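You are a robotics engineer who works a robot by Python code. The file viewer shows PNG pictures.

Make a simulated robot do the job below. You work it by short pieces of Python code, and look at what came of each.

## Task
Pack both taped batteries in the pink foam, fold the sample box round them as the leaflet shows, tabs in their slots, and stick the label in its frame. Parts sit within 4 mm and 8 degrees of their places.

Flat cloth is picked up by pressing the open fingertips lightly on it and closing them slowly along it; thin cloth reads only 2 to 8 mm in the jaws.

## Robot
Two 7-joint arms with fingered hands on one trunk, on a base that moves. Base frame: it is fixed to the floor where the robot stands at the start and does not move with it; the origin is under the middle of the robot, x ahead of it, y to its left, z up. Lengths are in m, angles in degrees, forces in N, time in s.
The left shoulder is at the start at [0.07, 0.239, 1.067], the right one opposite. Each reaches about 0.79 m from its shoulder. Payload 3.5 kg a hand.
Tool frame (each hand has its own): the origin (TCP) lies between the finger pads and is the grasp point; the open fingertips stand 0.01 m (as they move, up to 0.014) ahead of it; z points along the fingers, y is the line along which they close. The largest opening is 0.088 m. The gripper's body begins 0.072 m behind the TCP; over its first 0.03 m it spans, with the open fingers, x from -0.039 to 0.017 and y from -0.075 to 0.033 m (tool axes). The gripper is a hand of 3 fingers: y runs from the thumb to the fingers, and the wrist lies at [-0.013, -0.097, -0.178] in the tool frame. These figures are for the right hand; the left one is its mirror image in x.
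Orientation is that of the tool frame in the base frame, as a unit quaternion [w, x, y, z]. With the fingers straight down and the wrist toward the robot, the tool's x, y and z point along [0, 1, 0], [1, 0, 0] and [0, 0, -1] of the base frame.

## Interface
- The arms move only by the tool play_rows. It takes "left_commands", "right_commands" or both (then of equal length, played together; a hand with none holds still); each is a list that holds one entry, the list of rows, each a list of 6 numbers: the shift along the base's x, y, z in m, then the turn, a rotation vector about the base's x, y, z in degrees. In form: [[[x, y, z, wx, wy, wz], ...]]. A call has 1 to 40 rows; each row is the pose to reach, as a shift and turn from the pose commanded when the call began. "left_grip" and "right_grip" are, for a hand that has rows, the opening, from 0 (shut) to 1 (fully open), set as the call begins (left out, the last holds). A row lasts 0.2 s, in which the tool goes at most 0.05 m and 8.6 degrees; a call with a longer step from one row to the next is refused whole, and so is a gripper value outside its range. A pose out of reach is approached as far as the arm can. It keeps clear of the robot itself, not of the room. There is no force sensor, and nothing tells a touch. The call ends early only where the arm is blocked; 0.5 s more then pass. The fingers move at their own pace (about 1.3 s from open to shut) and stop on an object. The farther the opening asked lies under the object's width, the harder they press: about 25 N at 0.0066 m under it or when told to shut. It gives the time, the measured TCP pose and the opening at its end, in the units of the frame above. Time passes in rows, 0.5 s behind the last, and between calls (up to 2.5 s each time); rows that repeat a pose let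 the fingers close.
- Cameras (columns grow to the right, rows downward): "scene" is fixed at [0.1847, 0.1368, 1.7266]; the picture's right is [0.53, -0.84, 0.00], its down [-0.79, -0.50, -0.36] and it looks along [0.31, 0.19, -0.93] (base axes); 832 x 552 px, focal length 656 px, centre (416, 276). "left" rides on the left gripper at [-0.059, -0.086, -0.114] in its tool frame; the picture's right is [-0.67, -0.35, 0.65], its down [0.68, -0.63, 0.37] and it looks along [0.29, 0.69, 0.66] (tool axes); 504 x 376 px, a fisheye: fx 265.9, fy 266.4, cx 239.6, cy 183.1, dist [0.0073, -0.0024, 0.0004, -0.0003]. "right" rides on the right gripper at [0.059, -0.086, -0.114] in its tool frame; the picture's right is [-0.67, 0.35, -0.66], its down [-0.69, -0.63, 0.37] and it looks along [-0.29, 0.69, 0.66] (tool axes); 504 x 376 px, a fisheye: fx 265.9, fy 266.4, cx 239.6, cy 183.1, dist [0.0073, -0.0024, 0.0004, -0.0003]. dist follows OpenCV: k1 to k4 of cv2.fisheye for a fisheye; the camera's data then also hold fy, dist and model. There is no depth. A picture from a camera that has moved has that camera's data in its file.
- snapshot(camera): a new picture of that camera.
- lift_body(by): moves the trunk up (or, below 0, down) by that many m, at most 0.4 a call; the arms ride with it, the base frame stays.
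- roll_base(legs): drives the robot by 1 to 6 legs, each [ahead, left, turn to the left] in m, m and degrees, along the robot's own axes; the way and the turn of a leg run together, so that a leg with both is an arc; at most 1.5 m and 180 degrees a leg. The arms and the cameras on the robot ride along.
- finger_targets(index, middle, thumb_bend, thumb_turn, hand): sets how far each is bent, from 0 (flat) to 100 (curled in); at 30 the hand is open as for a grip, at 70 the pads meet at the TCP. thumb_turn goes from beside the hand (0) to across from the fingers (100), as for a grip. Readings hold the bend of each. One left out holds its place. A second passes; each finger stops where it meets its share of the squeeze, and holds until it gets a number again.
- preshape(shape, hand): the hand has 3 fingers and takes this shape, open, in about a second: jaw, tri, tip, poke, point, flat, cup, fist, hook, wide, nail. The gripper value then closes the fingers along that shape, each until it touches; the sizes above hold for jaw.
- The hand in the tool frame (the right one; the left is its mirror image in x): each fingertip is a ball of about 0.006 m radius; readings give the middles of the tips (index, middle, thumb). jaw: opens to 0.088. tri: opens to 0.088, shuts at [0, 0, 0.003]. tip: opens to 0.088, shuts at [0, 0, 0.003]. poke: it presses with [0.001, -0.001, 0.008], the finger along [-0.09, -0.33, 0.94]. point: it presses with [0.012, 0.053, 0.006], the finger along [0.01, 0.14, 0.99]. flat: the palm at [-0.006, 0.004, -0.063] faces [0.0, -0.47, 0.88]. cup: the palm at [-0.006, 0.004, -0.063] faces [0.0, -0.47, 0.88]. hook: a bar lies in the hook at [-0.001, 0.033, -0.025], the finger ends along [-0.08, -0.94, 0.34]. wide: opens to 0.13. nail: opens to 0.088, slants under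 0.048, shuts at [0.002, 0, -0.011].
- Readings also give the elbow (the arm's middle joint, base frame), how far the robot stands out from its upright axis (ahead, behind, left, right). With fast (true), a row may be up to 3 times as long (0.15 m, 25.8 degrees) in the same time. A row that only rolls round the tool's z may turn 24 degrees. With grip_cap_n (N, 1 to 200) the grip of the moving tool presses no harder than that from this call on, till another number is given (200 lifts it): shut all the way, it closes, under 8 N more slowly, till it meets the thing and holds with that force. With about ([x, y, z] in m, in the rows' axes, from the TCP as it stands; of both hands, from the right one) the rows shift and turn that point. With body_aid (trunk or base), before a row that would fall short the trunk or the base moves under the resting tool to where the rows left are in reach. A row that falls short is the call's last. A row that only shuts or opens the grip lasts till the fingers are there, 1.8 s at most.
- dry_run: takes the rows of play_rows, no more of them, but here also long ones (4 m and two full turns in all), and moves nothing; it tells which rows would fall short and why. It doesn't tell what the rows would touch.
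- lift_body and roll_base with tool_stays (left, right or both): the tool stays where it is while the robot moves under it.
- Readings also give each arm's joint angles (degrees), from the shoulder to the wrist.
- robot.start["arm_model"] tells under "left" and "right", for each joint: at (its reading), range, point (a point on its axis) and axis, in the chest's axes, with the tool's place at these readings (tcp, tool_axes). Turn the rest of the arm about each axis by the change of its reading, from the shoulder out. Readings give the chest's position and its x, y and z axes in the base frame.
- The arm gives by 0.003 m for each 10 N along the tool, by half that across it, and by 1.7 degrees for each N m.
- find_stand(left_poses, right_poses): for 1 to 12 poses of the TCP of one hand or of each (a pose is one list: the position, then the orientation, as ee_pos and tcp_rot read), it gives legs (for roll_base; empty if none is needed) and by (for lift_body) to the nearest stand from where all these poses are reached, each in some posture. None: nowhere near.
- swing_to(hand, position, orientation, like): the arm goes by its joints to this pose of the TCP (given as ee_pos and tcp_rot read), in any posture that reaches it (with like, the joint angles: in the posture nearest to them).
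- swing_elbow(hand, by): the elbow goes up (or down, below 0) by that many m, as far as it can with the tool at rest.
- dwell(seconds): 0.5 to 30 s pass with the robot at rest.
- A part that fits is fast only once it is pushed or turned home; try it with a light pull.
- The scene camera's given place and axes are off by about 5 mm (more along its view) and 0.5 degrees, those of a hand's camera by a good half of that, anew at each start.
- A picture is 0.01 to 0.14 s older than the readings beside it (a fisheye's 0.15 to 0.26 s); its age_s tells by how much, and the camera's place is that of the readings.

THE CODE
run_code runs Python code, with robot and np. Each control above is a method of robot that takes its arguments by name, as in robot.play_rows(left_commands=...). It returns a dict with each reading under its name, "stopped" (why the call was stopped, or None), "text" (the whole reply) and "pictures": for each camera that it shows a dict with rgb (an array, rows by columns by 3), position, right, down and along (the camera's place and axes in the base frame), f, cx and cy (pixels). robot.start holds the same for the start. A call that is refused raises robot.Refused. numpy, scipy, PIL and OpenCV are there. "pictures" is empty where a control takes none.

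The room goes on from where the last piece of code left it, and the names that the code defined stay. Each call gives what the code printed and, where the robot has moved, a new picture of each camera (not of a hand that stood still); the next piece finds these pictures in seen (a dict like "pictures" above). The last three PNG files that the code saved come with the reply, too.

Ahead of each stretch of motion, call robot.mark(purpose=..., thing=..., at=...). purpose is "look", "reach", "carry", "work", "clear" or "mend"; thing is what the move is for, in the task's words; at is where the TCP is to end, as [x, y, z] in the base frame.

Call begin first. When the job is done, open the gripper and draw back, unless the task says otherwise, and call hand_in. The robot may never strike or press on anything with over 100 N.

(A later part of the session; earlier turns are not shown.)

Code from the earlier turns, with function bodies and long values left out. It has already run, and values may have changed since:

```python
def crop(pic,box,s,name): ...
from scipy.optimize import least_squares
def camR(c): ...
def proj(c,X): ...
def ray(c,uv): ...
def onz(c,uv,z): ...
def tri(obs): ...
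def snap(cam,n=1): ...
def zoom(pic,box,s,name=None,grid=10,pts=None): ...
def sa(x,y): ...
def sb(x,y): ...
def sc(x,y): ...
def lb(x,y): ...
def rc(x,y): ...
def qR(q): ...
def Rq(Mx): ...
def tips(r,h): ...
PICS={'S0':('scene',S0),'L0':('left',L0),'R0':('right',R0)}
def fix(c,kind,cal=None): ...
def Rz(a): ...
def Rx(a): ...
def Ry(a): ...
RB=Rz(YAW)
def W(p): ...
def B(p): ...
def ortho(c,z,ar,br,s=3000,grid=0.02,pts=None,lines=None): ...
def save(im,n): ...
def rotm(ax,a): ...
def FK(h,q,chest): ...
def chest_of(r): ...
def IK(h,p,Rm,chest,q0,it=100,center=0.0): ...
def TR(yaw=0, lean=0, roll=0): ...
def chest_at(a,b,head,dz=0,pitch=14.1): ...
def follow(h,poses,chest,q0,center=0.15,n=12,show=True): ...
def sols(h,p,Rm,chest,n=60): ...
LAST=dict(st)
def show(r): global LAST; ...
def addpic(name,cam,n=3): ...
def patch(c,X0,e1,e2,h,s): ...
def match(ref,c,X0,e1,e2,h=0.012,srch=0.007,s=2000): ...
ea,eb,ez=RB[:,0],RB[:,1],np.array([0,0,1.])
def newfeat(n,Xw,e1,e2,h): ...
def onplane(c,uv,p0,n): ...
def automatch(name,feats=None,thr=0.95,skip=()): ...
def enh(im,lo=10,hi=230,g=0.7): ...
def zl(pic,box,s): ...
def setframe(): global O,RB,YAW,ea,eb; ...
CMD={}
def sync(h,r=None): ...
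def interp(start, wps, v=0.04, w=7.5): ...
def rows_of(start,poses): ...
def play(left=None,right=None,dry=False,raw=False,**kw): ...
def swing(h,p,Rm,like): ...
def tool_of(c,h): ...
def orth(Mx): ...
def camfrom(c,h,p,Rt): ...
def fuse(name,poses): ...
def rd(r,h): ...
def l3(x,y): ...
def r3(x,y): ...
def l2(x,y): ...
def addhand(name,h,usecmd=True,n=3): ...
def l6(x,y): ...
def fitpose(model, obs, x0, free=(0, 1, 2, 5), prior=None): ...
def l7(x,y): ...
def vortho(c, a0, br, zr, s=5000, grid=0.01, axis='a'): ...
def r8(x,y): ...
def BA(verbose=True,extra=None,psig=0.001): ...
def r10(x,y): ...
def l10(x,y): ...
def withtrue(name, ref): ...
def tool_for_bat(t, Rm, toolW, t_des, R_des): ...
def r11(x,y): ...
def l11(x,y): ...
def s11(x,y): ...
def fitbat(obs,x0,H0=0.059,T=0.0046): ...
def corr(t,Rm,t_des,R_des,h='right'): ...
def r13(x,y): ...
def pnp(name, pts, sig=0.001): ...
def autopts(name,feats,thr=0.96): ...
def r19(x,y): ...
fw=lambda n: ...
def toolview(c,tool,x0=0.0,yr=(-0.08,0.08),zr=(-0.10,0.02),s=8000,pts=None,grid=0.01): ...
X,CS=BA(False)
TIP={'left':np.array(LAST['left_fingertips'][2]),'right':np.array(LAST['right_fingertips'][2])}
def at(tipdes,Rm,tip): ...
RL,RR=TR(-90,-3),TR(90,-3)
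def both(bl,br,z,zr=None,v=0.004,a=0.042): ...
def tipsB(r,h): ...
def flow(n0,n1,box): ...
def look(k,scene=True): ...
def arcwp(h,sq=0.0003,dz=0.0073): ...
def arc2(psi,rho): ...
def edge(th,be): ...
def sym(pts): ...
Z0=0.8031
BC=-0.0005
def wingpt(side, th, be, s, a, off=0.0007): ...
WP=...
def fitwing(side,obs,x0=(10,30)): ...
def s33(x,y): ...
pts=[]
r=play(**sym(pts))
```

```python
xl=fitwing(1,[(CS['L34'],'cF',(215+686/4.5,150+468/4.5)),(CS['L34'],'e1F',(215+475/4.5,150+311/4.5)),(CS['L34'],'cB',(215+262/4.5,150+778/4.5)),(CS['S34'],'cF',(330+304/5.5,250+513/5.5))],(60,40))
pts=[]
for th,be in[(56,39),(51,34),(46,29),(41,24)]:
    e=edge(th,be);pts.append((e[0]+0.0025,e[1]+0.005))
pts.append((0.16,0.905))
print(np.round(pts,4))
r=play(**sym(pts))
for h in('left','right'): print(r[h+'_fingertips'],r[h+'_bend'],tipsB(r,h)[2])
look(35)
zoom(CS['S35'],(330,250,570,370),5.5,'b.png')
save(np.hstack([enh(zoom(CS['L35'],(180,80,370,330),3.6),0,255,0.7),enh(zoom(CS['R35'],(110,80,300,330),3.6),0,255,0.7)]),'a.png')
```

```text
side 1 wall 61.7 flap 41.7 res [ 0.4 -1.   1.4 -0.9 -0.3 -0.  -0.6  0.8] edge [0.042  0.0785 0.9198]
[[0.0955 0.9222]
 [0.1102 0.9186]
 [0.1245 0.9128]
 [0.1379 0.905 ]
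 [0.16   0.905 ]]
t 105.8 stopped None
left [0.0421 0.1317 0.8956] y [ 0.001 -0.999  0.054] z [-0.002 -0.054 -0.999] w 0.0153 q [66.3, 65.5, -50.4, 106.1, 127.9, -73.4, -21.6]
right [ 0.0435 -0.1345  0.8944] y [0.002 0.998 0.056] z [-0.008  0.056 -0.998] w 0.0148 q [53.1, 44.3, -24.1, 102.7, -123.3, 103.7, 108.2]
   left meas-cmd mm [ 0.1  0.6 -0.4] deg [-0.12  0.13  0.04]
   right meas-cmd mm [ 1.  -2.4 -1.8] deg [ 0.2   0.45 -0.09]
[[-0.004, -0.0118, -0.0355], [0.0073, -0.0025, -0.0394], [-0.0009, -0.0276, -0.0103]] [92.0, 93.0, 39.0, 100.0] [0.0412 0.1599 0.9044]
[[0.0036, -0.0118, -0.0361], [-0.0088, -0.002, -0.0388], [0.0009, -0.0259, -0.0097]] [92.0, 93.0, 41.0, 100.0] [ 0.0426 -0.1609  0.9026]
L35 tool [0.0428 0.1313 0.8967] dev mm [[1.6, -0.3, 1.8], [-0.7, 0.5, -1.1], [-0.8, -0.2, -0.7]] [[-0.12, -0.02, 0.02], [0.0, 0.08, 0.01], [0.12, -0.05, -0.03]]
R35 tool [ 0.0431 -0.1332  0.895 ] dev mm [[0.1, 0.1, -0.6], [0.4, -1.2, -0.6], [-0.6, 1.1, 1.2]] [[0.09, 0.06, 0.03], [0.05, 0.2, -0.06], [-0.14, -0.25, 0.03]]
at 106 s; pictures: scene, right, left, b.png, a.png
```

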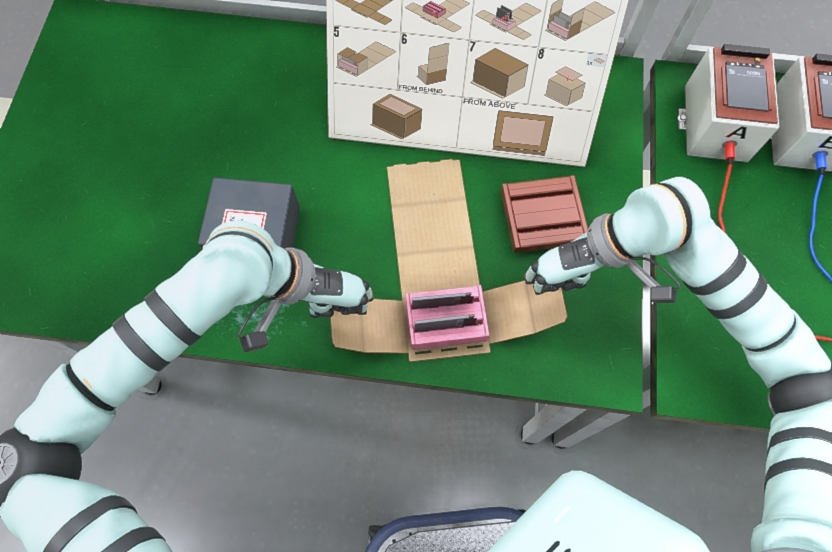

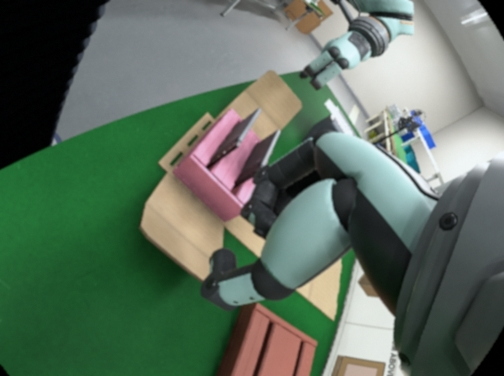

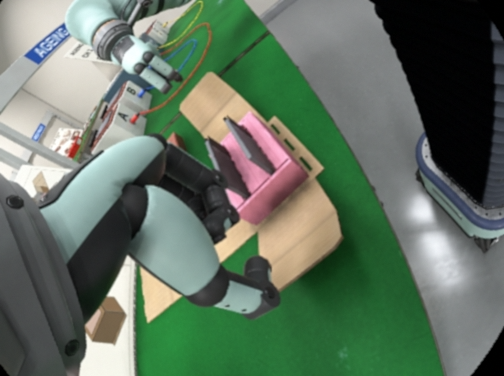

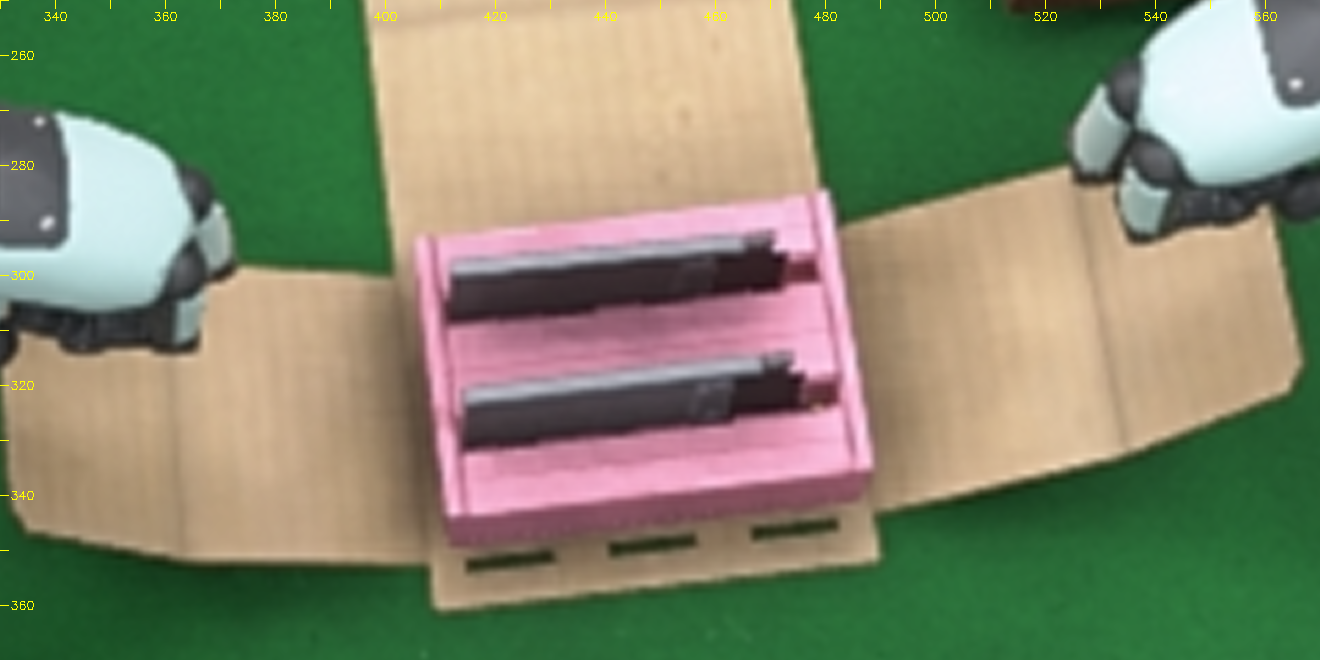

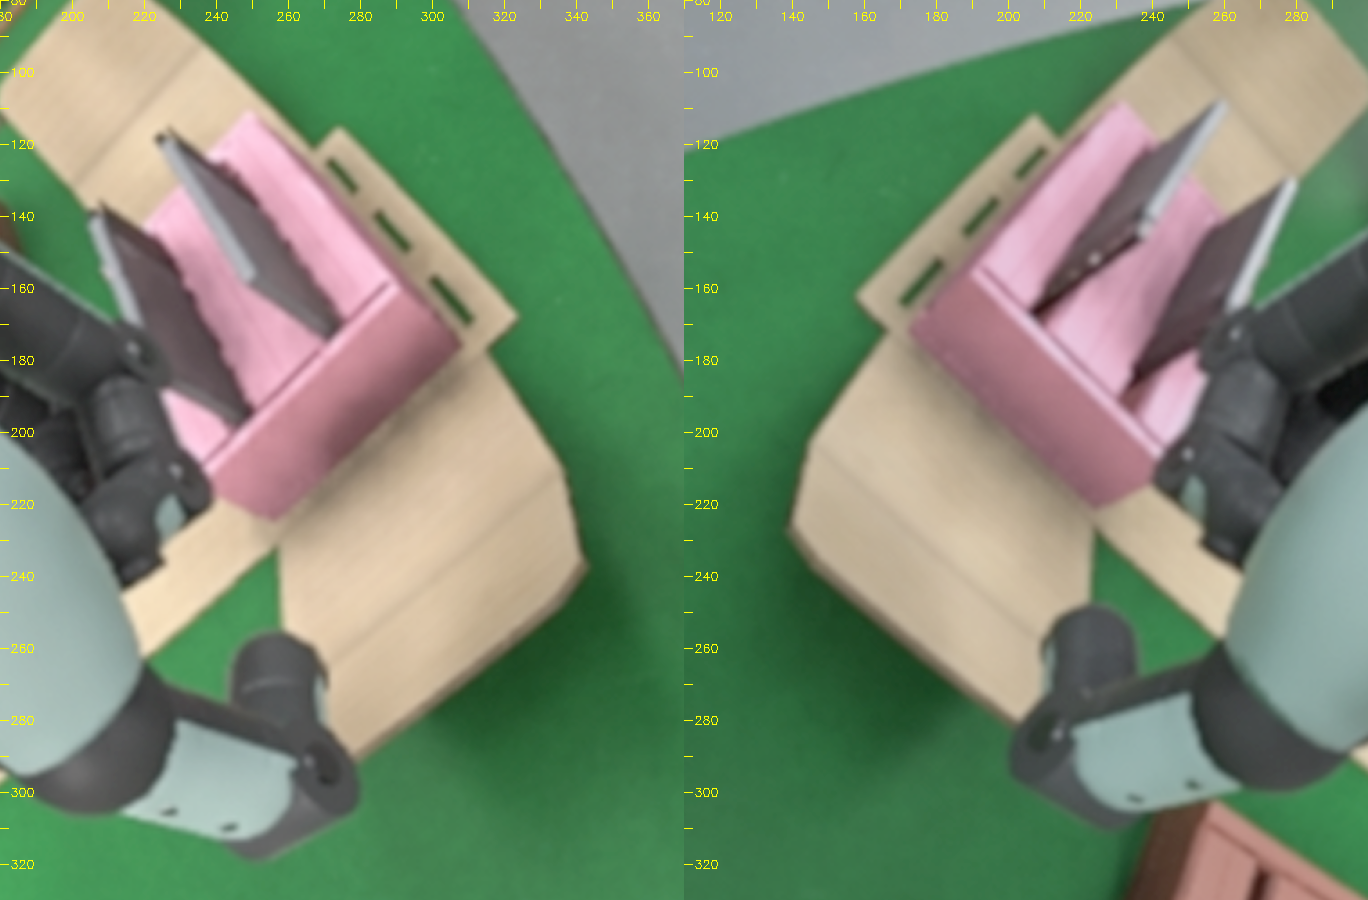

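```python
def s35(x,y): return (330+x/5.5,250+y/5.5)
def l35(x,y): return (180+x/3.6,80+y/3.6)
def r35(x,y): return (110+(x-684)/3.6,80+y/3.6)
pnp('L35',[(X['lipL'],l35(519,316)),(X['lipR'],l35(339,126)),(X['slotM'],l35(392,231))])
pnp('R35',[(X['lipR'],r35(855,296)),(X['lipL'],r35(1035,114)),(X['slotM'],r35(981,216))])
xl=fitwing(1,[(CS['L35'],'cF',l35(561,463)),(CS['L35'],'e1F',l35(586,565)),(CS['S35'],'cF',s35(183,562)),(CS['S35'],'e1F',s35(28,533))])
xr=fitwing(-1,[(CS['R35'],'cF',r35(809,440)),(CS['R35'],'e1F',r35(790,527)),(CS['S35'],'cF',s35(1127,455)),(CS['S35'],'e1F',s35(1290,392))])
```

```text
L35 pnp shift [-1.  -0.4  0.7] res [ 0.6 -0.5 -0.4  0.  -0.2  0.2]
R35 pnp shift [ 0.  -0.7 -0.5] res [ 0.   0.4 -0.5 -0.5  0.2  0.1]
side 1 wall 27.3 flap 15.8 res [-0.2  0.6  0.5 -0.5  1.3 -0.2  0.1  0.3] edge [0.042  0.1617 0.8738]
side -1 wall 26.0 flap 18.6 res [ 0.9  1.2  0.6  0.4 -0.  -0.2  0.5 -0.4] edge [ 0.042  -0.1624  0.8735]
at 106 s; pictures: none, as the robot has not moved
```

```python
robot.mark(purpose='reach',thing='back wall of the sample box',at=W([0.15,0.055,0.80]).tolist())
Lw=[([0.10,0.115,0.895],RL),([0.15,0.075,0.86],RL,0.03),([0.15,0.066,0.835],RL,0.015)]
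Rw=[([0.10,-0.115,0.895],RR),([0.15,-0.075,0.86],RR,0.03),([0.15,-0.066,0.835],RR,0.015)]
d=play(left=Lw+[([0.15,0.045,0.795],RL)],right=Rw+[([0.15,-0.045,0.795],RR)],dry=True)
r=play(left=Lw,right=Rw,left_grip=0.17,right_grip=0.17)
for h in('left','right'): print(r[h+'_fingertips'],r[h+'_bend'],tipsB(r,h)[2])
r=robot.finger_targets(index=100,hand='left');r=robot.finger_targets(index=100,hand='right');show(r)
for h in('left','right'): print(r[h+'_fingertips'],r[h+'_bend'],tipsB(r,h)[2])
look(36)
```

```text
9 rows every row is in reach
left fingertips at the last pose, as now bent (base frame): [[0.495, 0.357, 0.83], [0.509, 0.357, 0.834], [0.488, 0.37, 0.803]]
right fingertips at the last pose, as now bent (base frame): [[0.57, 0.265, 0.829], [0.574, 0.279, 0.833], [0.58, 0.257, 0.802]]
t 107.5 stopped None
left [0.1519 0.0668 0.8338] y [ 0.001 -0.999  0.054] z [-0.004 -0.054 -0.999] w 0.0149 q [73.8, 40.0, -54.2, 68.7, 125.1, -78.1, -34.3]
right [ 0.1505 -0.0689  0.8329] y [0.001 0.999 0.053] z [-0.007  0.053 -0.999] w 0.0146 q [67.3, 27.2, -33.0, 64.7, -125.3, 95.2, 94.3]
   left meas-cmd mm [ 1.9  0.8 -1.2] deg [-0.08  0.24  0.04]
   right meas-cmd mm [ 0.5 -2.9 -2.1] deg [ 0.05  0.38 -0.05]
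[[-0.0017, 0.0128, -0.0099], [0.0073, -0.0025, -0.0394], [-0.0024, -0.0142, -0.0119]] [72.0, 93.0, 50.0, 100.0] [0.1495 0.0816 0.8449]
[[0.0022, 0.0134, -0.0113], [-0.0088, -0.002, -0.0388], [0.002, -0.0138, -0.0118]] [72.0, 93.0, 50.0, 100.0] [ 0.1486 -0.0833  0.844 ]
t 110.1 stopped None
left [0.1516 0.0667 0.8342] y [ 0.001 -0.999  0.054] z [-0.002 -0.054 -0.999] w 0.0034 q [73.7, 40.0, -54.2, 68.9, 125.0, -78.0, -34.2]
right [ 0.1503 -0.069   0.8333] y [0.001 0.999 0.053] z [-0.007  0.053 -0.999] w 0.0001 q [67.3, 27.3, -33.0, 64.8, -125.3, 95.2, 94.3]
[[-0.0054, -0.0037, -0.0274], [0.0073, -0.0025, -0.0394], [-0.0024, -0.0142, -0.0119]] [85.0, 93.0, 50.0, 100.0] [0.1492 0.0816 0.8453]
[[0.0041, -0.0011, -0.0201], [-0.0088, -0.002, -0.0388], [0.002, -0.0138, -0.0118]] [81.0, 93.0, 50.0, 100.0] [ 0.1484 -0.0834  0.8444]
L36 tool [0.1517 0.0659 0.8357] dev mm [[1.9, -1.0, 2.1], [-0.1, 0.9, -1.5], [-1.7, 0.1, -0.7]] [[-0.1, -0.03, -0.04], [-0.01, 0.08, 0.04], [0.11, -0.05, -0.0]]
R36 tool [ 0.1505 -0.0674  0.8341] dev mm [[0.7, 0.2, -0.0], [-0.2, -1.6, -0.8], [-0.5, 1.4, 0.9]] [[0.01, 0.02, 0.04], [0.02, 0.18, -0.05], [-0.03, -0.2, 0.01]]
at 110 s; pictures: scene, right, left
```

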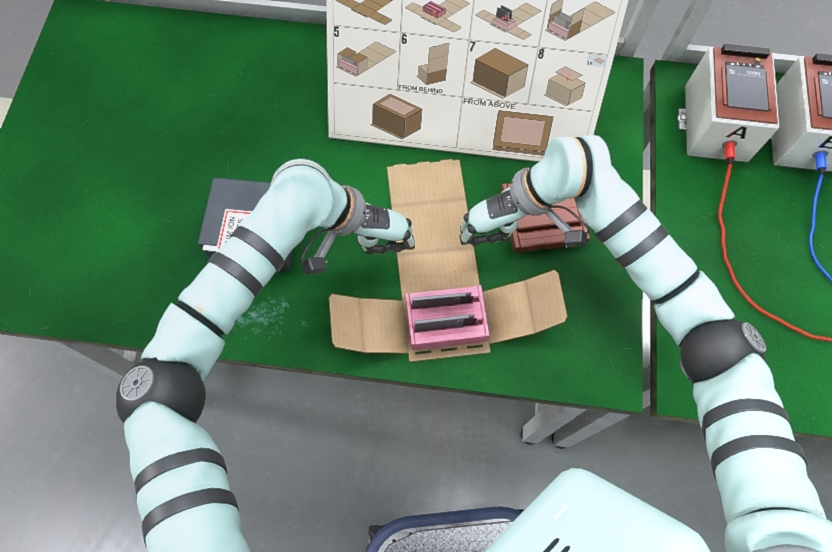

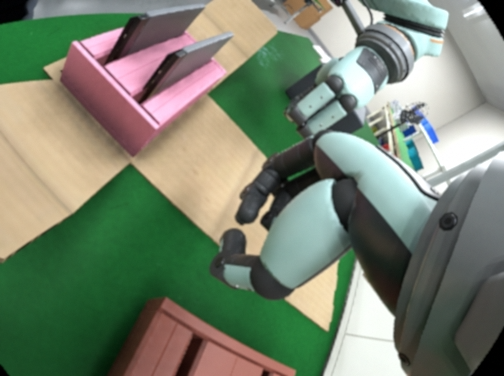

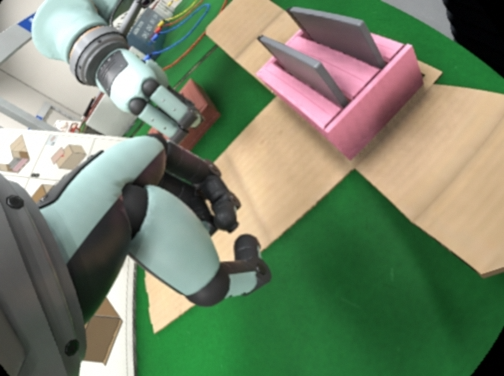

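```python
import inspect
print(TIP, CMD)
print(LAST['text'])
save(CS['S36']['rgb'],'a.png'); save(CS['L36']['rgb'],'b.png'); save(CS['R36']['rgb'],'c.png')
```

```text
{'left': array([ 0.    , -0.028 , -0.0105]), 'right': array([ 0.0005, -0.0278, -0.0103])} {'left': (array([0.4936, 0.365 , 0.835 ]), array([[ 0.7771,  0.6285,  0.0329],
       [ 0.6293, -0.7761, -0.0407],
       [ 0.    ,  0.0523, -0.9986]])), 'right': (array([0.5767, 0.2624, 0.835 ]), array([[-0.7771, -0.6285, -0.0329],
       [-0.6293,  0.7761,  0.0407],
       [ 0.    ,  0.0523, -0.9986]]))}
clock: 110.1
left_ee_pos: [0.4944, 0.3666, 0.8342]
left_tcp_rot: [0.026, 0.942, 0.334, 0.008]
left_width: 0.0034
left_shape: fingers
left_bend: [85.0, 93.0, 50.0, 100.0]
left_fingertips: [[-0.0054, -0.0037, -0.0274], [0.0073, -0.0025, -0.0394], [-0.0024, -0.0142, -0.0119]]
left_joint angles: [73.7, 40.0, -54.2, 68.9, 125.0, -78.0, -34.2]
left_elbow: [0.1492, 0.4338, 1.0163]
right_ee_pos: [0.5788, 0.2603, 0.8333]
right_tcp_rot: [-0.012, -0.333, 0.942, 0.024]
right_width: 0.0001
right_shape: fingers
right_bend: [81.0, 93.0, 50.0, 100.0]
right_fingertips: [[0.0041, -0.0011, -0.0201], [-0.0088, -0.002, -0.0388], [0.002, -0.0138, -0.0118]]
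right_joint angles: [67.3, 27.3, -33.0, 64.8, -125.3, 95.2, 94.3]
right_elbow: [0.5404, -0.0776, 0.9679]
trunk travel left (down, up): [-0.18, 0.275]
robot x, y, heading: [0.0762, -0.0602, 38.0]
stands out: [0.659, 0.259, 0.421, 0.378]
chest position: [0.1057, -0.0377, 1.1007]
chest axes: [[0.7721, 0.6026, -0.2018], [-0.6153, 0.7883, -0.0002], [0.159, 0.1243, 0.9794]]
at 110 s; pictures: a.png, b.png, c.png
```

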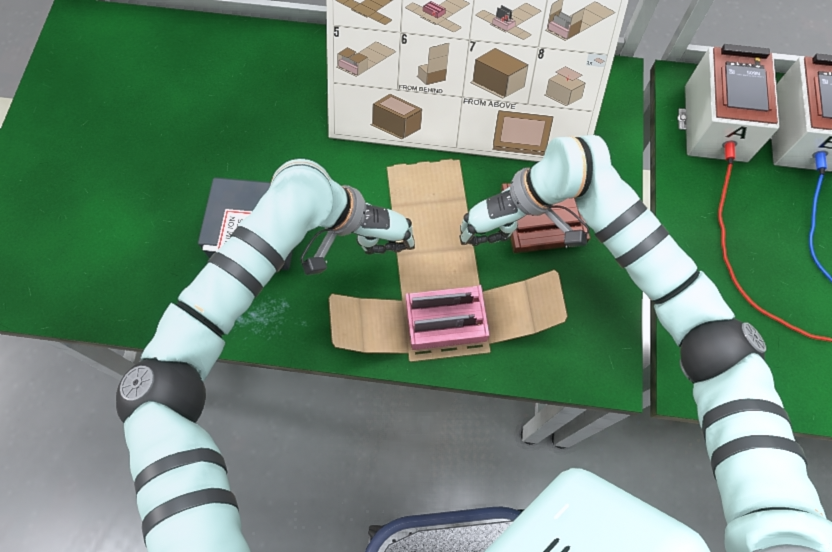

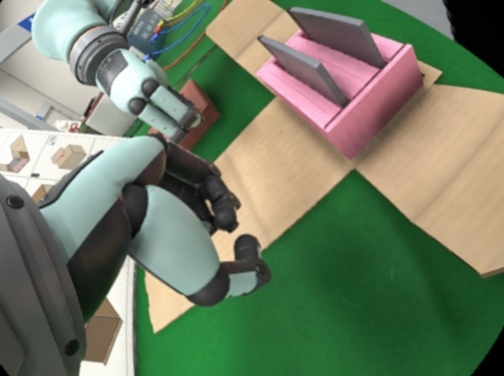

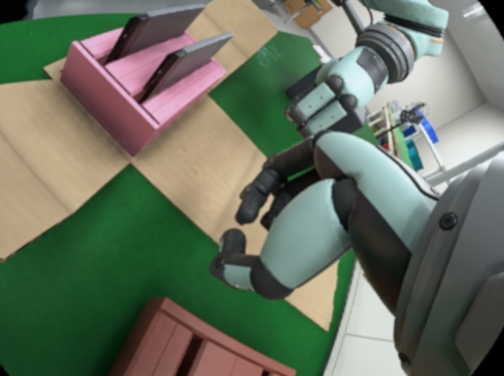

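```python
print(robot.start['arm_model']['left']['joints'] if 'joints' in robot.start['arm_model']['left'] else robot.start['arm_model']['left'])
TIP={'left':np.array([-0.002,-0.0141,-0.0119]),'right':np.array([0.002,-0.0139,-0.0118])}
a=zoom(CS['L36'],(130,150,330,330),4); b=zoom(CS['R36'],(170,150,370,330),4)
save(np.hstack([a,b]),'a.png')
o1=ortho(CS['L36'],0.803,(0.07,0.22),(-0.02,0.12),s=5000,grid=0.01); o2=ortho(CS['R36'],0.803,(0.07,0.22),(-0.12,0.02),s=5000,grid=0.01)
save(np.hstack([o1,o2]),'b.png')
```

```text
{'at': [-41.87, 79.98, 94.66, 121.42, 137.32, -108.02, 52.17], 'range': [[-66.0, 170.0], [-23.0, 147.0], [-147.0, 147.0], [2.0, 144.0], [-164.0, 164.0], [-164.0, 164.0], [-172.0, 172.0]], 'point': [[0.037, 0.1713, 0.001], [0.0236, 0.2372, 0.0059], [-0.004, 0.323, 0.0003], [-0.0531, 0.5297, 0.0109], [0.0032, 0.5286, 0.0886], [0.122, 0.4694, 0.2307], [0.1648, 0.4695, 0.1962]], 'axis': [[0.0011, -0.9549, -0.297], [0.7462, 0.1986, -0.6355], [0.3055, -0.9502, 0.0618], [0.7917, 0.2174, -0.5709], [-0.6107, 0.3047, -0.7309], [-0.8183, -0.5303, -0.2217], [-0.7798, -0.0016, 0.626]], 'slides': [False, False, False, False, False, False, False], 'tcp': [0.2596, 0.4571, 0.0821], 'tool_axes': [[0.0002, 1.0, 0.0028], [0.9693, -0.0009, 0.246], [0.246, 0.0027, -0.9693]], 'ax': array([[ 0.0011, -0.9549, -0.297 ],
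       [ 0.7462,  0.1986, -0.6355],
       [ 0.3055, -0.9502,  0.0618],
       [ 0.7917,  0.2174, -0.5709],
       [-0.6107,  0.3047, -0.7309],
       [-0.8183, -0.5303, -0.2217],
       [-0.7798, -0.0016,  0.626 ]]), 'pt': array([[ 0.037 ,  0.1713,  0.001 ],
       [ 0.0236,  0.2372,  0.0059],
       [-0.004 ,  0.323 ,  0.0003],
       [-0.0531,  0.5297,  0.0109],
       [ 0.0032,  0.5286,  0.0886],
       [ 0.122 ,  0.4694,  0.2307],
       [ 0.1648,  0.4695,  0.1962]]), 'R0': array([[ 0.0002,  0.9693,  0.246 ],
       [ 1.    , -0.0009,  0.0027],
       [ 0.0028,  0.246 , -0.9693]])}
at 110 s; pictures: a.png, b.png
```

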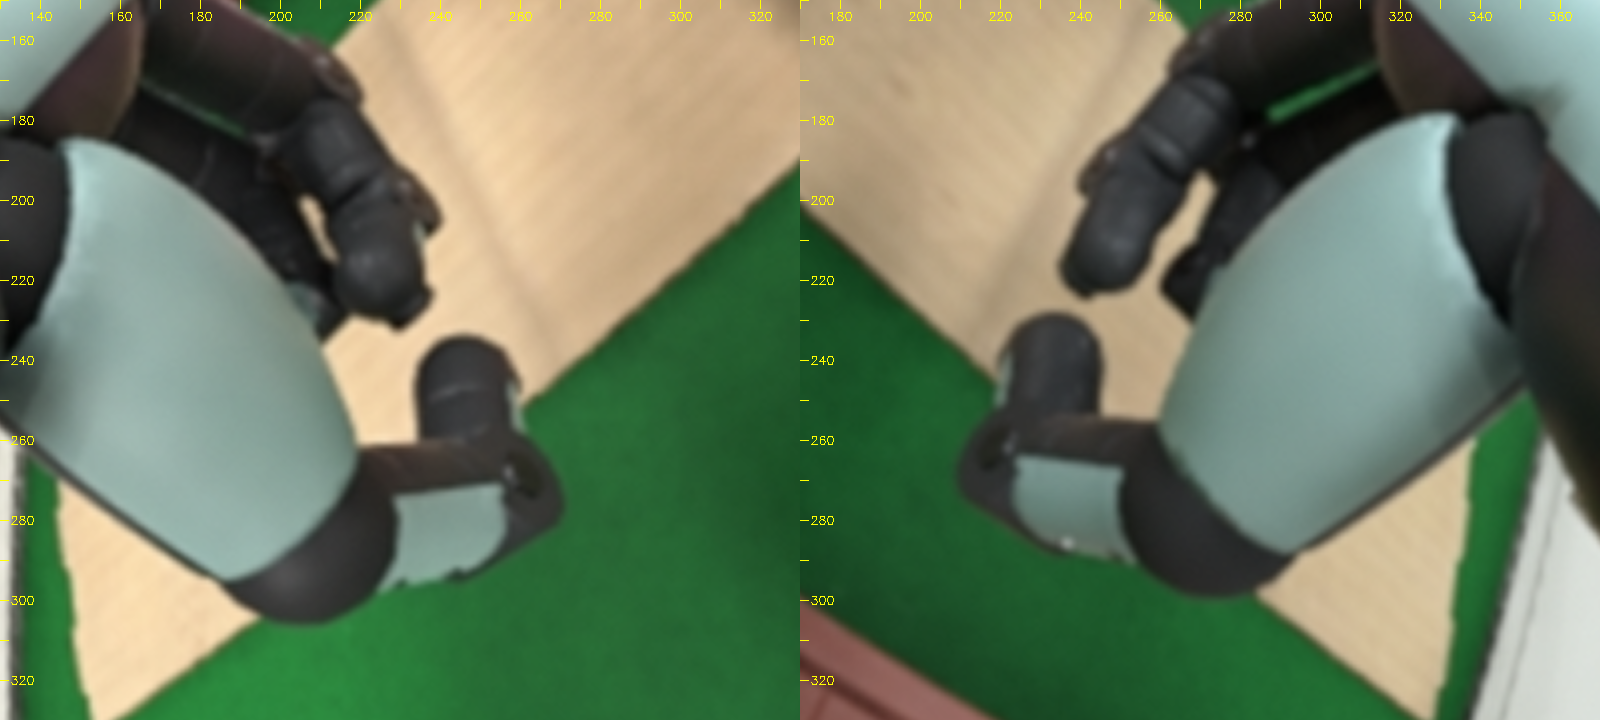

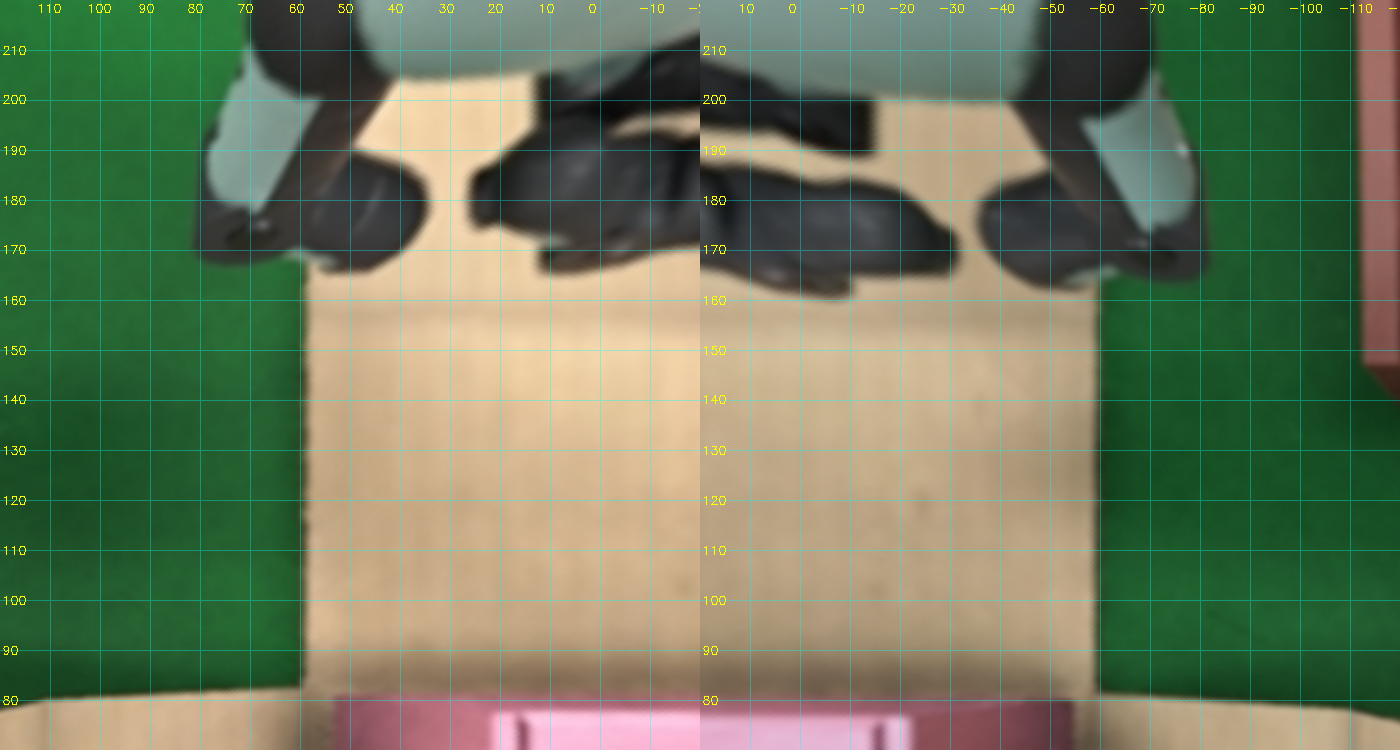

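```python
print(list(CS.keys()))
print(type(PICS), list(PICS.keys())[-6:] if isinstance(PICS,dict) else None)
k='L36'; print(PICS[k].keys() if isinstance(PICS[k],dict) else type(PICS[k]))
tl=(np.array(LAST['left_ee_pos']),qR(LAST['left_tcp_rot'])); tr=(np.array(LAST['right_ee_pos']),qR(LAST['right_tcp_rot']))
a=toolview(CS['L36'],tl,x0=-0.002,yr=(-0.06,0.05),zr=(-0.07,0.01),s=7000,pts=LAST['left_fingertips'])
b=toolview(CS['R36'],tr,x0=0.002,yr=(-0.06,0.05),zr=(-0.07,0.01),s=7000,pts=LAST['right_fingertips'])
save(np.hstack([a,b]),'a.png')
```

```text
['R3', 'L7', 'R0', 'L2', 'L6', 'L11', 'L1', 'S11', 'L0', 'R1', 'R11', 'R8', 'L26', 'R26', 'S0', 'L8', 'L3', 'L4', 'S1', 'S3', 'L5', 'S5', 'S6', 'S7', 'S8', 'R9', 'L9', 'R10', 'L10', 'S10', 'R12', 'L12', 'S12', 'R13', 'L13', 'S13', 'R14', 'L14', 'S14', 'S15', 'L15', 'S16', 'L16', 'R16', 'R17', 'S17', 'R18', 'R19', 'L19', 'S19', 'R20', 'L20', 'S20', 'R21', 'L21', 'S21', 'L22', 'S22', 'L23', 'S23', 'L24', 'R24', 'S24', 'L25', 'R25', 'S25', 'L27', 'R27', 'S27', 'L28', 'R28', 'S28', 'L29', 'R29', 'S29', 'L30', 'R30', 'S30', 'L31', 'R31', 'S31', 'L32', 'R32', 'S32', 'L33', 'R33', 'S33', 'L34', 'R34', 'S34', 'L35', 'R35', 'S35', 'L36', 'R36', 'S36']
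<class 'dict'> ['L35', 'R35', 'S35', 'L36', 'R36', 'S36']
<class 'tuple'>
at 110 s; pictures: a.png
```

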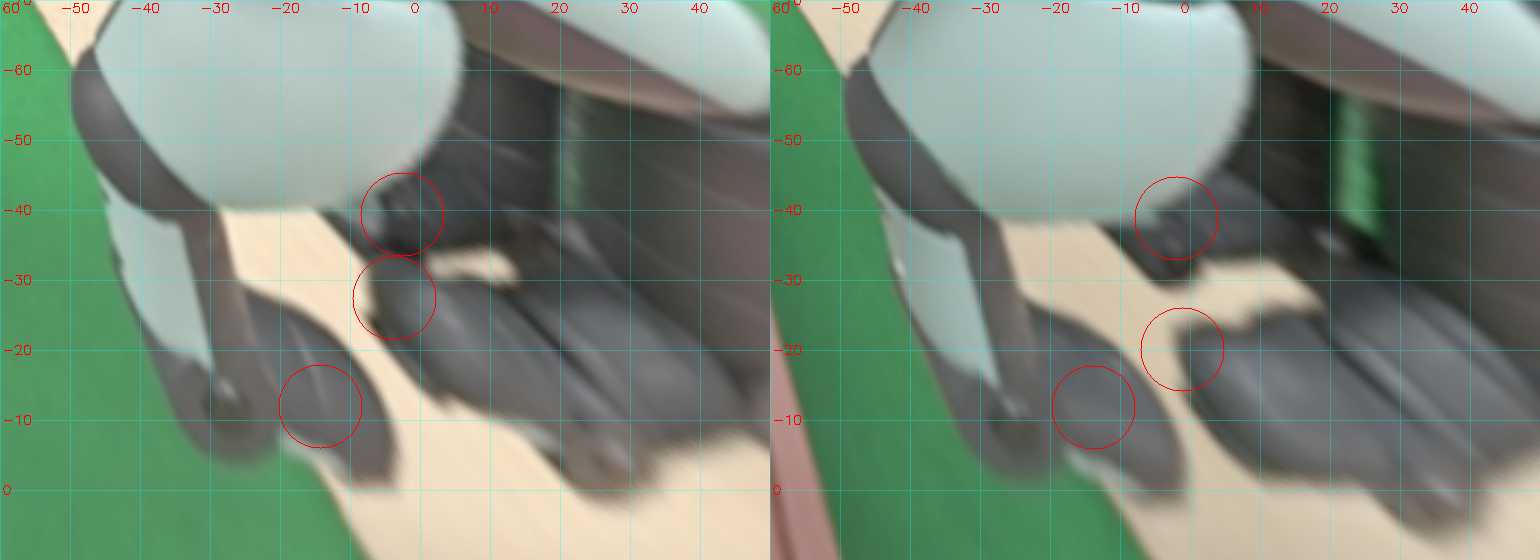

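```python
A0=0.148
def bothA(bl,br,z,zr=None,v=0.004,a=A0):
    return [(at([a,bl,z],RL,TIP['left']),RL,v)],[(at([a,br,z if zr is None else zr],RR,TIP['right']),RR,v)]
l1,r1=bothA(0.072,-0.071,0.813,0.8140,v=0.012)
l2,r2=bothA(0.071,-0.070,0.8053,0.8058,v=0.003)
l3,r3=bothA(0.0655,-0.0645,0.8053,0.8058,v=0.003)
robot.mark(purpose='reach',thing='back wall of the sample box',at=W(l3[0][0]).tolist())
r=play(left=l1+l2+l3,right=r1+r2+r3)
for h in('left','right'): print(h,r[h+'_bend'],r[h+'_fingertips'],np.round(tipsB(r,h),4))
```

```text
t 112.2 stopped None
left [0.1494 0.0513 0.7956] y [ 0.001 -0.999  0.052] z [-0.003 -0.052 -0.999] w 0.0158 q [71.3, 35.3, -54.6, 64.5, 121.3, -74.9, -38.0]
right [ 0.1494 -0.0513  0.796 ] y [0.002 0.999 0.051] z [-0.007  0.051 -0.999] w 0.0152 q [66.0, 23.4, -34.1, 59.7, -125.6, 90.7, 92.7]
   left meas-cmd mm [-0.6  0.5  1.4] deg [0.03 0.2  0.04]
   right meas-cmd mm [-0.6 -1.3  1.3] deg [-0.06  0.42 -0.09]
left [96.0, 93.0, 50.0, 100.0] [[-0.0041, -0.0094, -0.0434], [0.0073, -0.0025, -0.0394], [-0.0024, -0.0142, -0.0119]] [[0.1454 0.0629 0.8385]
 [0.1568 0.0558 0.8348]
 [0.147  0.0661 0.8068]]
right [95.0, 93.0, 50.0, 100.0] [[0.0042, -0.0107, -0.0426], [-0.0088, -0.002, -0.0388], [0.002, -0.0138, -0.0118]] [[ 0.1455 -0.0642  0.838 ]
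 [ 0.1585 -0.0553  0.8346]
 [ 0.1475 -0.0657  0.8071]]
at 112 s; pictures: scene, right, left
```

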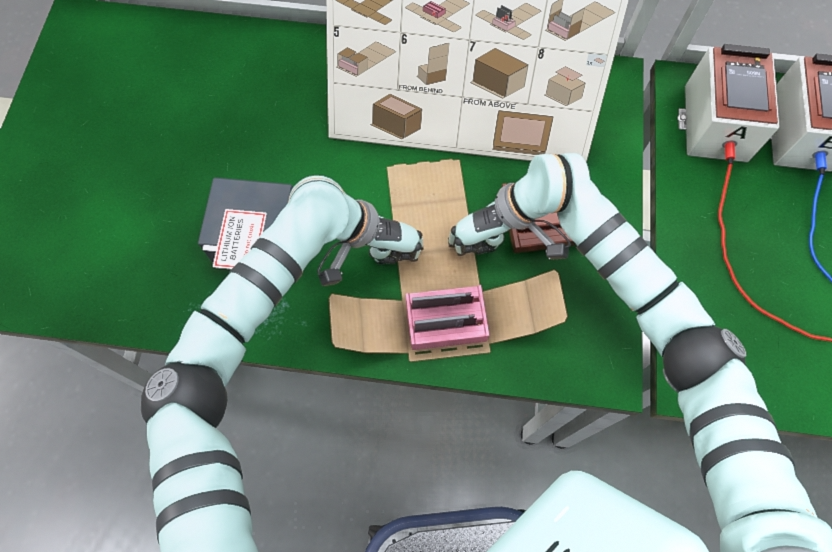

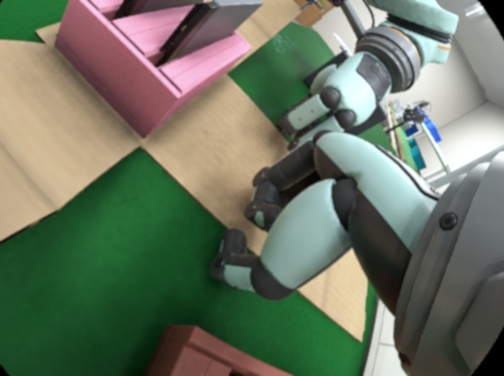

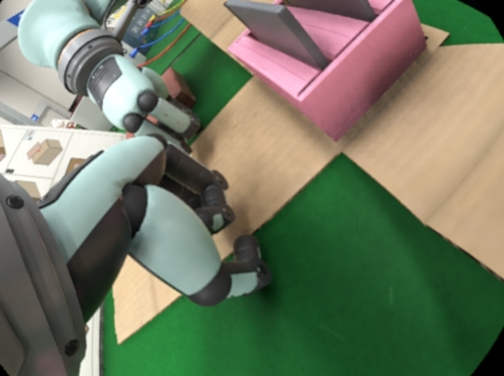

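```python
look(37)
l1,r1=bothA(0.0595,-0.0590,0.8053,0.8058,v=0.002)
robot.mark(purpose='work',thing='back wall of the sample box',at=W(l1[0][0]).tolist())
r=play(left=l1,right=r1)
for h in('left','right'): print(h,r[h+'_bend'],r[h+'_fingertips'],np.round(tipsB(r,h)[2],4))
```

```text
L37 tool [0.1501 0.0507 0.7953] dev mm [[0.8, -0.7, 0.9], [-0.7, 0.6, 0.3], [-0.1, 0.1, -1.2]] [[-0.1, -0.07, -0.06], [0.06, 0.14, 0.05], [0.03, -0.07, 0.01]]
R37 tool [ 0.1498 -0.0506  0.7957] dev mm [[0.2, 0.1, 0.6], [-0.4, -0.7, 0.3], [0.2, 0.6, -0.9]] [[0.12, 0.05, -0.04], [-0.09, 0.19, -0.02], [-0.03, -0.23, 0.06]]
t 113.3 stopped None
left [0.1496 0.0457 0.7958] y [ 0.001 -0.999  0.051] z [-0.001 -0.051 -0.999] w 0.0213 q [71.6, 34.8, -54.7, 64.2, 121.0, -74.8, -37.6]
right [ 0.1503 -0.0471  0.7961] y [0.001 0.999 0.053] z [-0.005  0.053 -0.999] w 0.0211 q [66.4, 22.8, -34.3, 59.2, -125.8, 90.4, 93.0]
   left meas-cmd mm [-0.4  0.9  1.6] deg [0.1  0.06 0.04]
   right meas-cmd mm [ 0.3 -2.6  1.4] deg [ 0.02  0.27 -0.06]
left [98.0, 93.0, 50.0, 99.0] [[-0.0038, -0.0077, -0.0459], [0.0073, -0.0025, -0.0394], [-0.0021, -0.0159, -0.0113]] [0.1475 0.0622 0.8063]
right [98.0, 93.0, 50.0, 99.0] [[0.0044, -0.0086, -0.0463], [-0.0088, -0.002, -0.0388], [0.0015, -0.0157, -0.0112]] [ 0.1489 -0.0634  0.8065]
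at 113 s; pictures: scene, right, left
```

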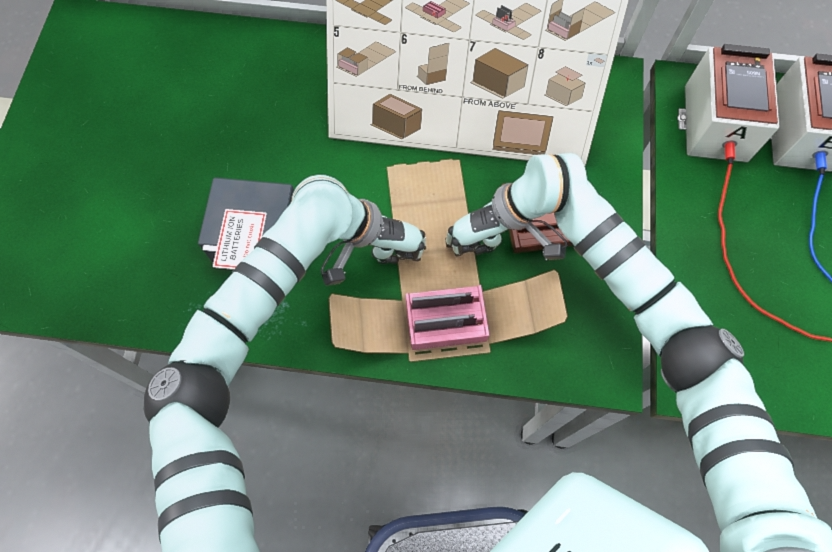

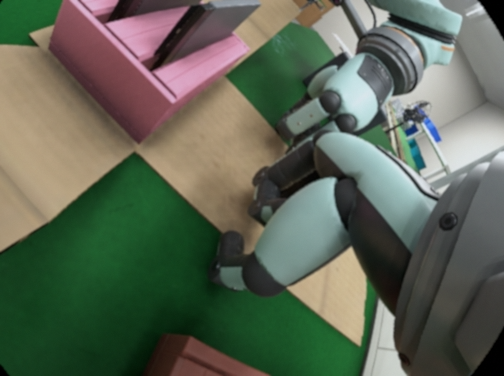

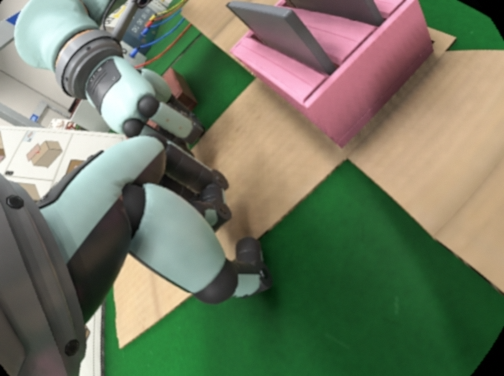

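```python
look(38)
def panel_lift(th,k=0.55,adv=0.03):
    t=np.radians(th); d=np.array([0.064,0.0030])
    a=0.084+d[0]*np.cos(t)-d[1]*np.sin(t); z=0.803+d[0]*np.sin(t)+d[1]*np.cos(t)
    inn=adv*0.064*t
    Q=RB@Ry(-k*th)@RB.T
    RLt,RRt=Q@RL,Q@RR
    return (at([a,0.0595-inn,z],RLt,TIP['left']),RLt),(at([a,-0.0590+inn,z+0.0005],RRt,TIP['right']),RRt)
ps=[panel_lift(t) for t in np.arange(2.5,50.1,2.5)]
play(left=[p[0] for p in ps],right=[p[1] for p in ps],dry=True)
ps=[panel_lift(t) for t in (1.5,3.5,6,9,12,15)]
r=play(left=[p[0] for p in ps],right=[p[1] for p in ps])
for h in('left','right'): print(h,r[h+'_bend'],r[h+'_fingertips'],np.round(tipsB(r,h)[2],4))
```

```text
L38 tool [0.1502 0.0455 0.7963] dev mm [[0.8, 0.5, 2.6], [-0.6, 0.2, -0.5], [-0.2, -0.7, -2.1]] [[-0.05, 0.02, 0.07], [0.08, 0.02, -0.01], [-0.02, -0.04, -0.05]]
R38 tool [ 0.1498 -0.0459  0.7959] dev mm [[-0.7, -0.1, 1.0], [0.5, -1.3, 0.2], [0.2, 1.4, -1.2]] [[0.03, -0.0, 0.03], [-0.01, 0.14, -0.04], [-0.02, -0.14, 0.01]]
20 rows every row is in reach
left fingertips at the last pose, as now bent (base frame): [[0.467, 0.327, 0.883], [0.48, 0.331, 0.883], [0.477, 0.344, 0.853]]
right fingertips at the last pose, as now bent (base frame): [[0.535, 0.243, 0.883], [0.542, 0.256, 0.883], [0.553, 0.25, 0.852]]
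t 115.0 stopped None
left [0.1485 0.0437 0.8116] y [-0.003 -0.999  0.051] z [ 0.145 -0.051 -0.988] w 0.0257 q [70.6, 40.2, -56.1, 76.5, 112.3, -65.7, -35.6]
right [ 0.1488 -0.045   0.8102] y [-0.006  0.999  0.054] z [ 0.14   0.054 -0.989] w 0.026 q [62.1, 24.9, -32.0, 71.9, -131.3, 87.2, 97.5]
   left meas-cmd mm [-0.1 -0.6 -0.1] deg [ 0.03 -0.07  0.23]
   right meas-cmd mm [ 0.2 -1.  -2.1] deg [ 0.13  0.21 -0.08]
left [100.0, 93.0, 50.0, 99.0] [[-0.0041, -0.0048, -0.0485], [0.0073, -0.0025, -0.0394], [-0.0018, -0.0168, -0.0098]] [0.1453 0.0609 0.8202]
right [100.0, 93.0, 50.0, 98.0] [[0.0037, -0.0051, -0.0494], [-0.0088, -0.002, -0.0388], [0.0011, -0.0169, -0.0098]] [ 0.1465 -0.0624  0.8188]
at 115 s; pictures: scene, right, left
```

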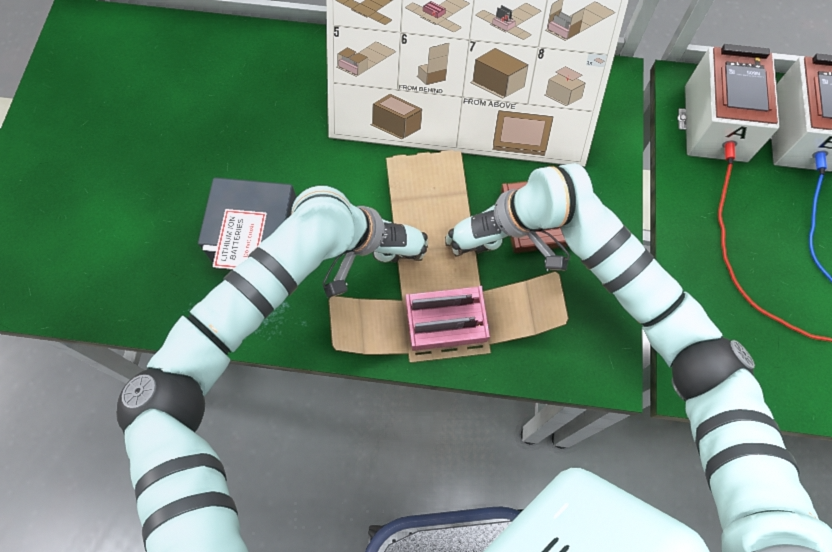

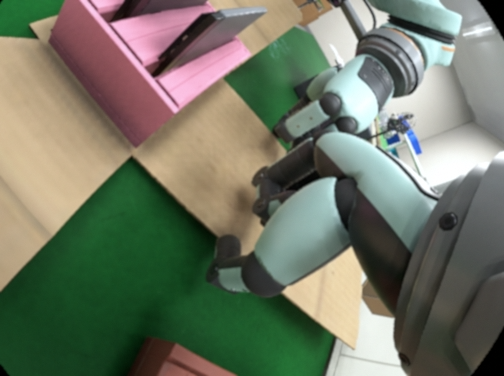

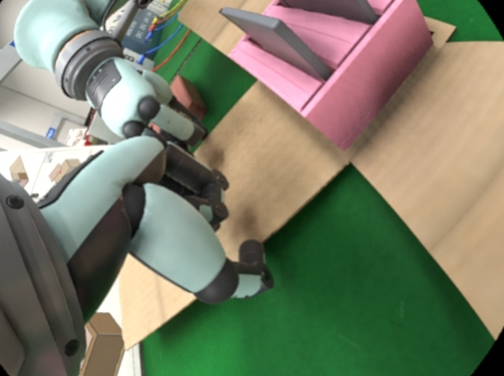

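```python
look(39)
a=zoom(CS['S38'],(320,140,580,370),3); b=zoom(CS['S39'],(320,140,580,370),3)
save(np.hstack([a,b]),'a.png')
o1=vortho(CS['L39'],0.0593,(0.0,0.2),(0.79,0.88),s=6000,grid=0.01,axis='b'); o2=vortho(CS['R39'],-0.060,(0.0,0.2),(0.79,0.88),s=6000,grid=0.01,axis='b')
save(np.vstack([o1,o2]),'b.png')
```

```text
L39 tool [0.1485 0.0442 0.812 ] dev mm [[-0.0, 0.5, 0.7], [-0.0, -0.6, -0.4], [0.1, 0.1, -0.3]] [[-0.14, -0.1, 0.07], [0.09, 0.02, 0.08], [0.06, 0.09, -0.15]]
R39 tool [ 0.1488 -0.0446  0.8111] dev mm [[0.2, -0.3, -0.3], [0.0, -0.4, -0.9], [-0.2, 0.6, 1.2]] [[-0.02, 0.03, 0.02], [0.07, 0.09, -0.05], [-0.05, -0.12, 0.03]]
at 115 s; pictures: a.png, b.png
```

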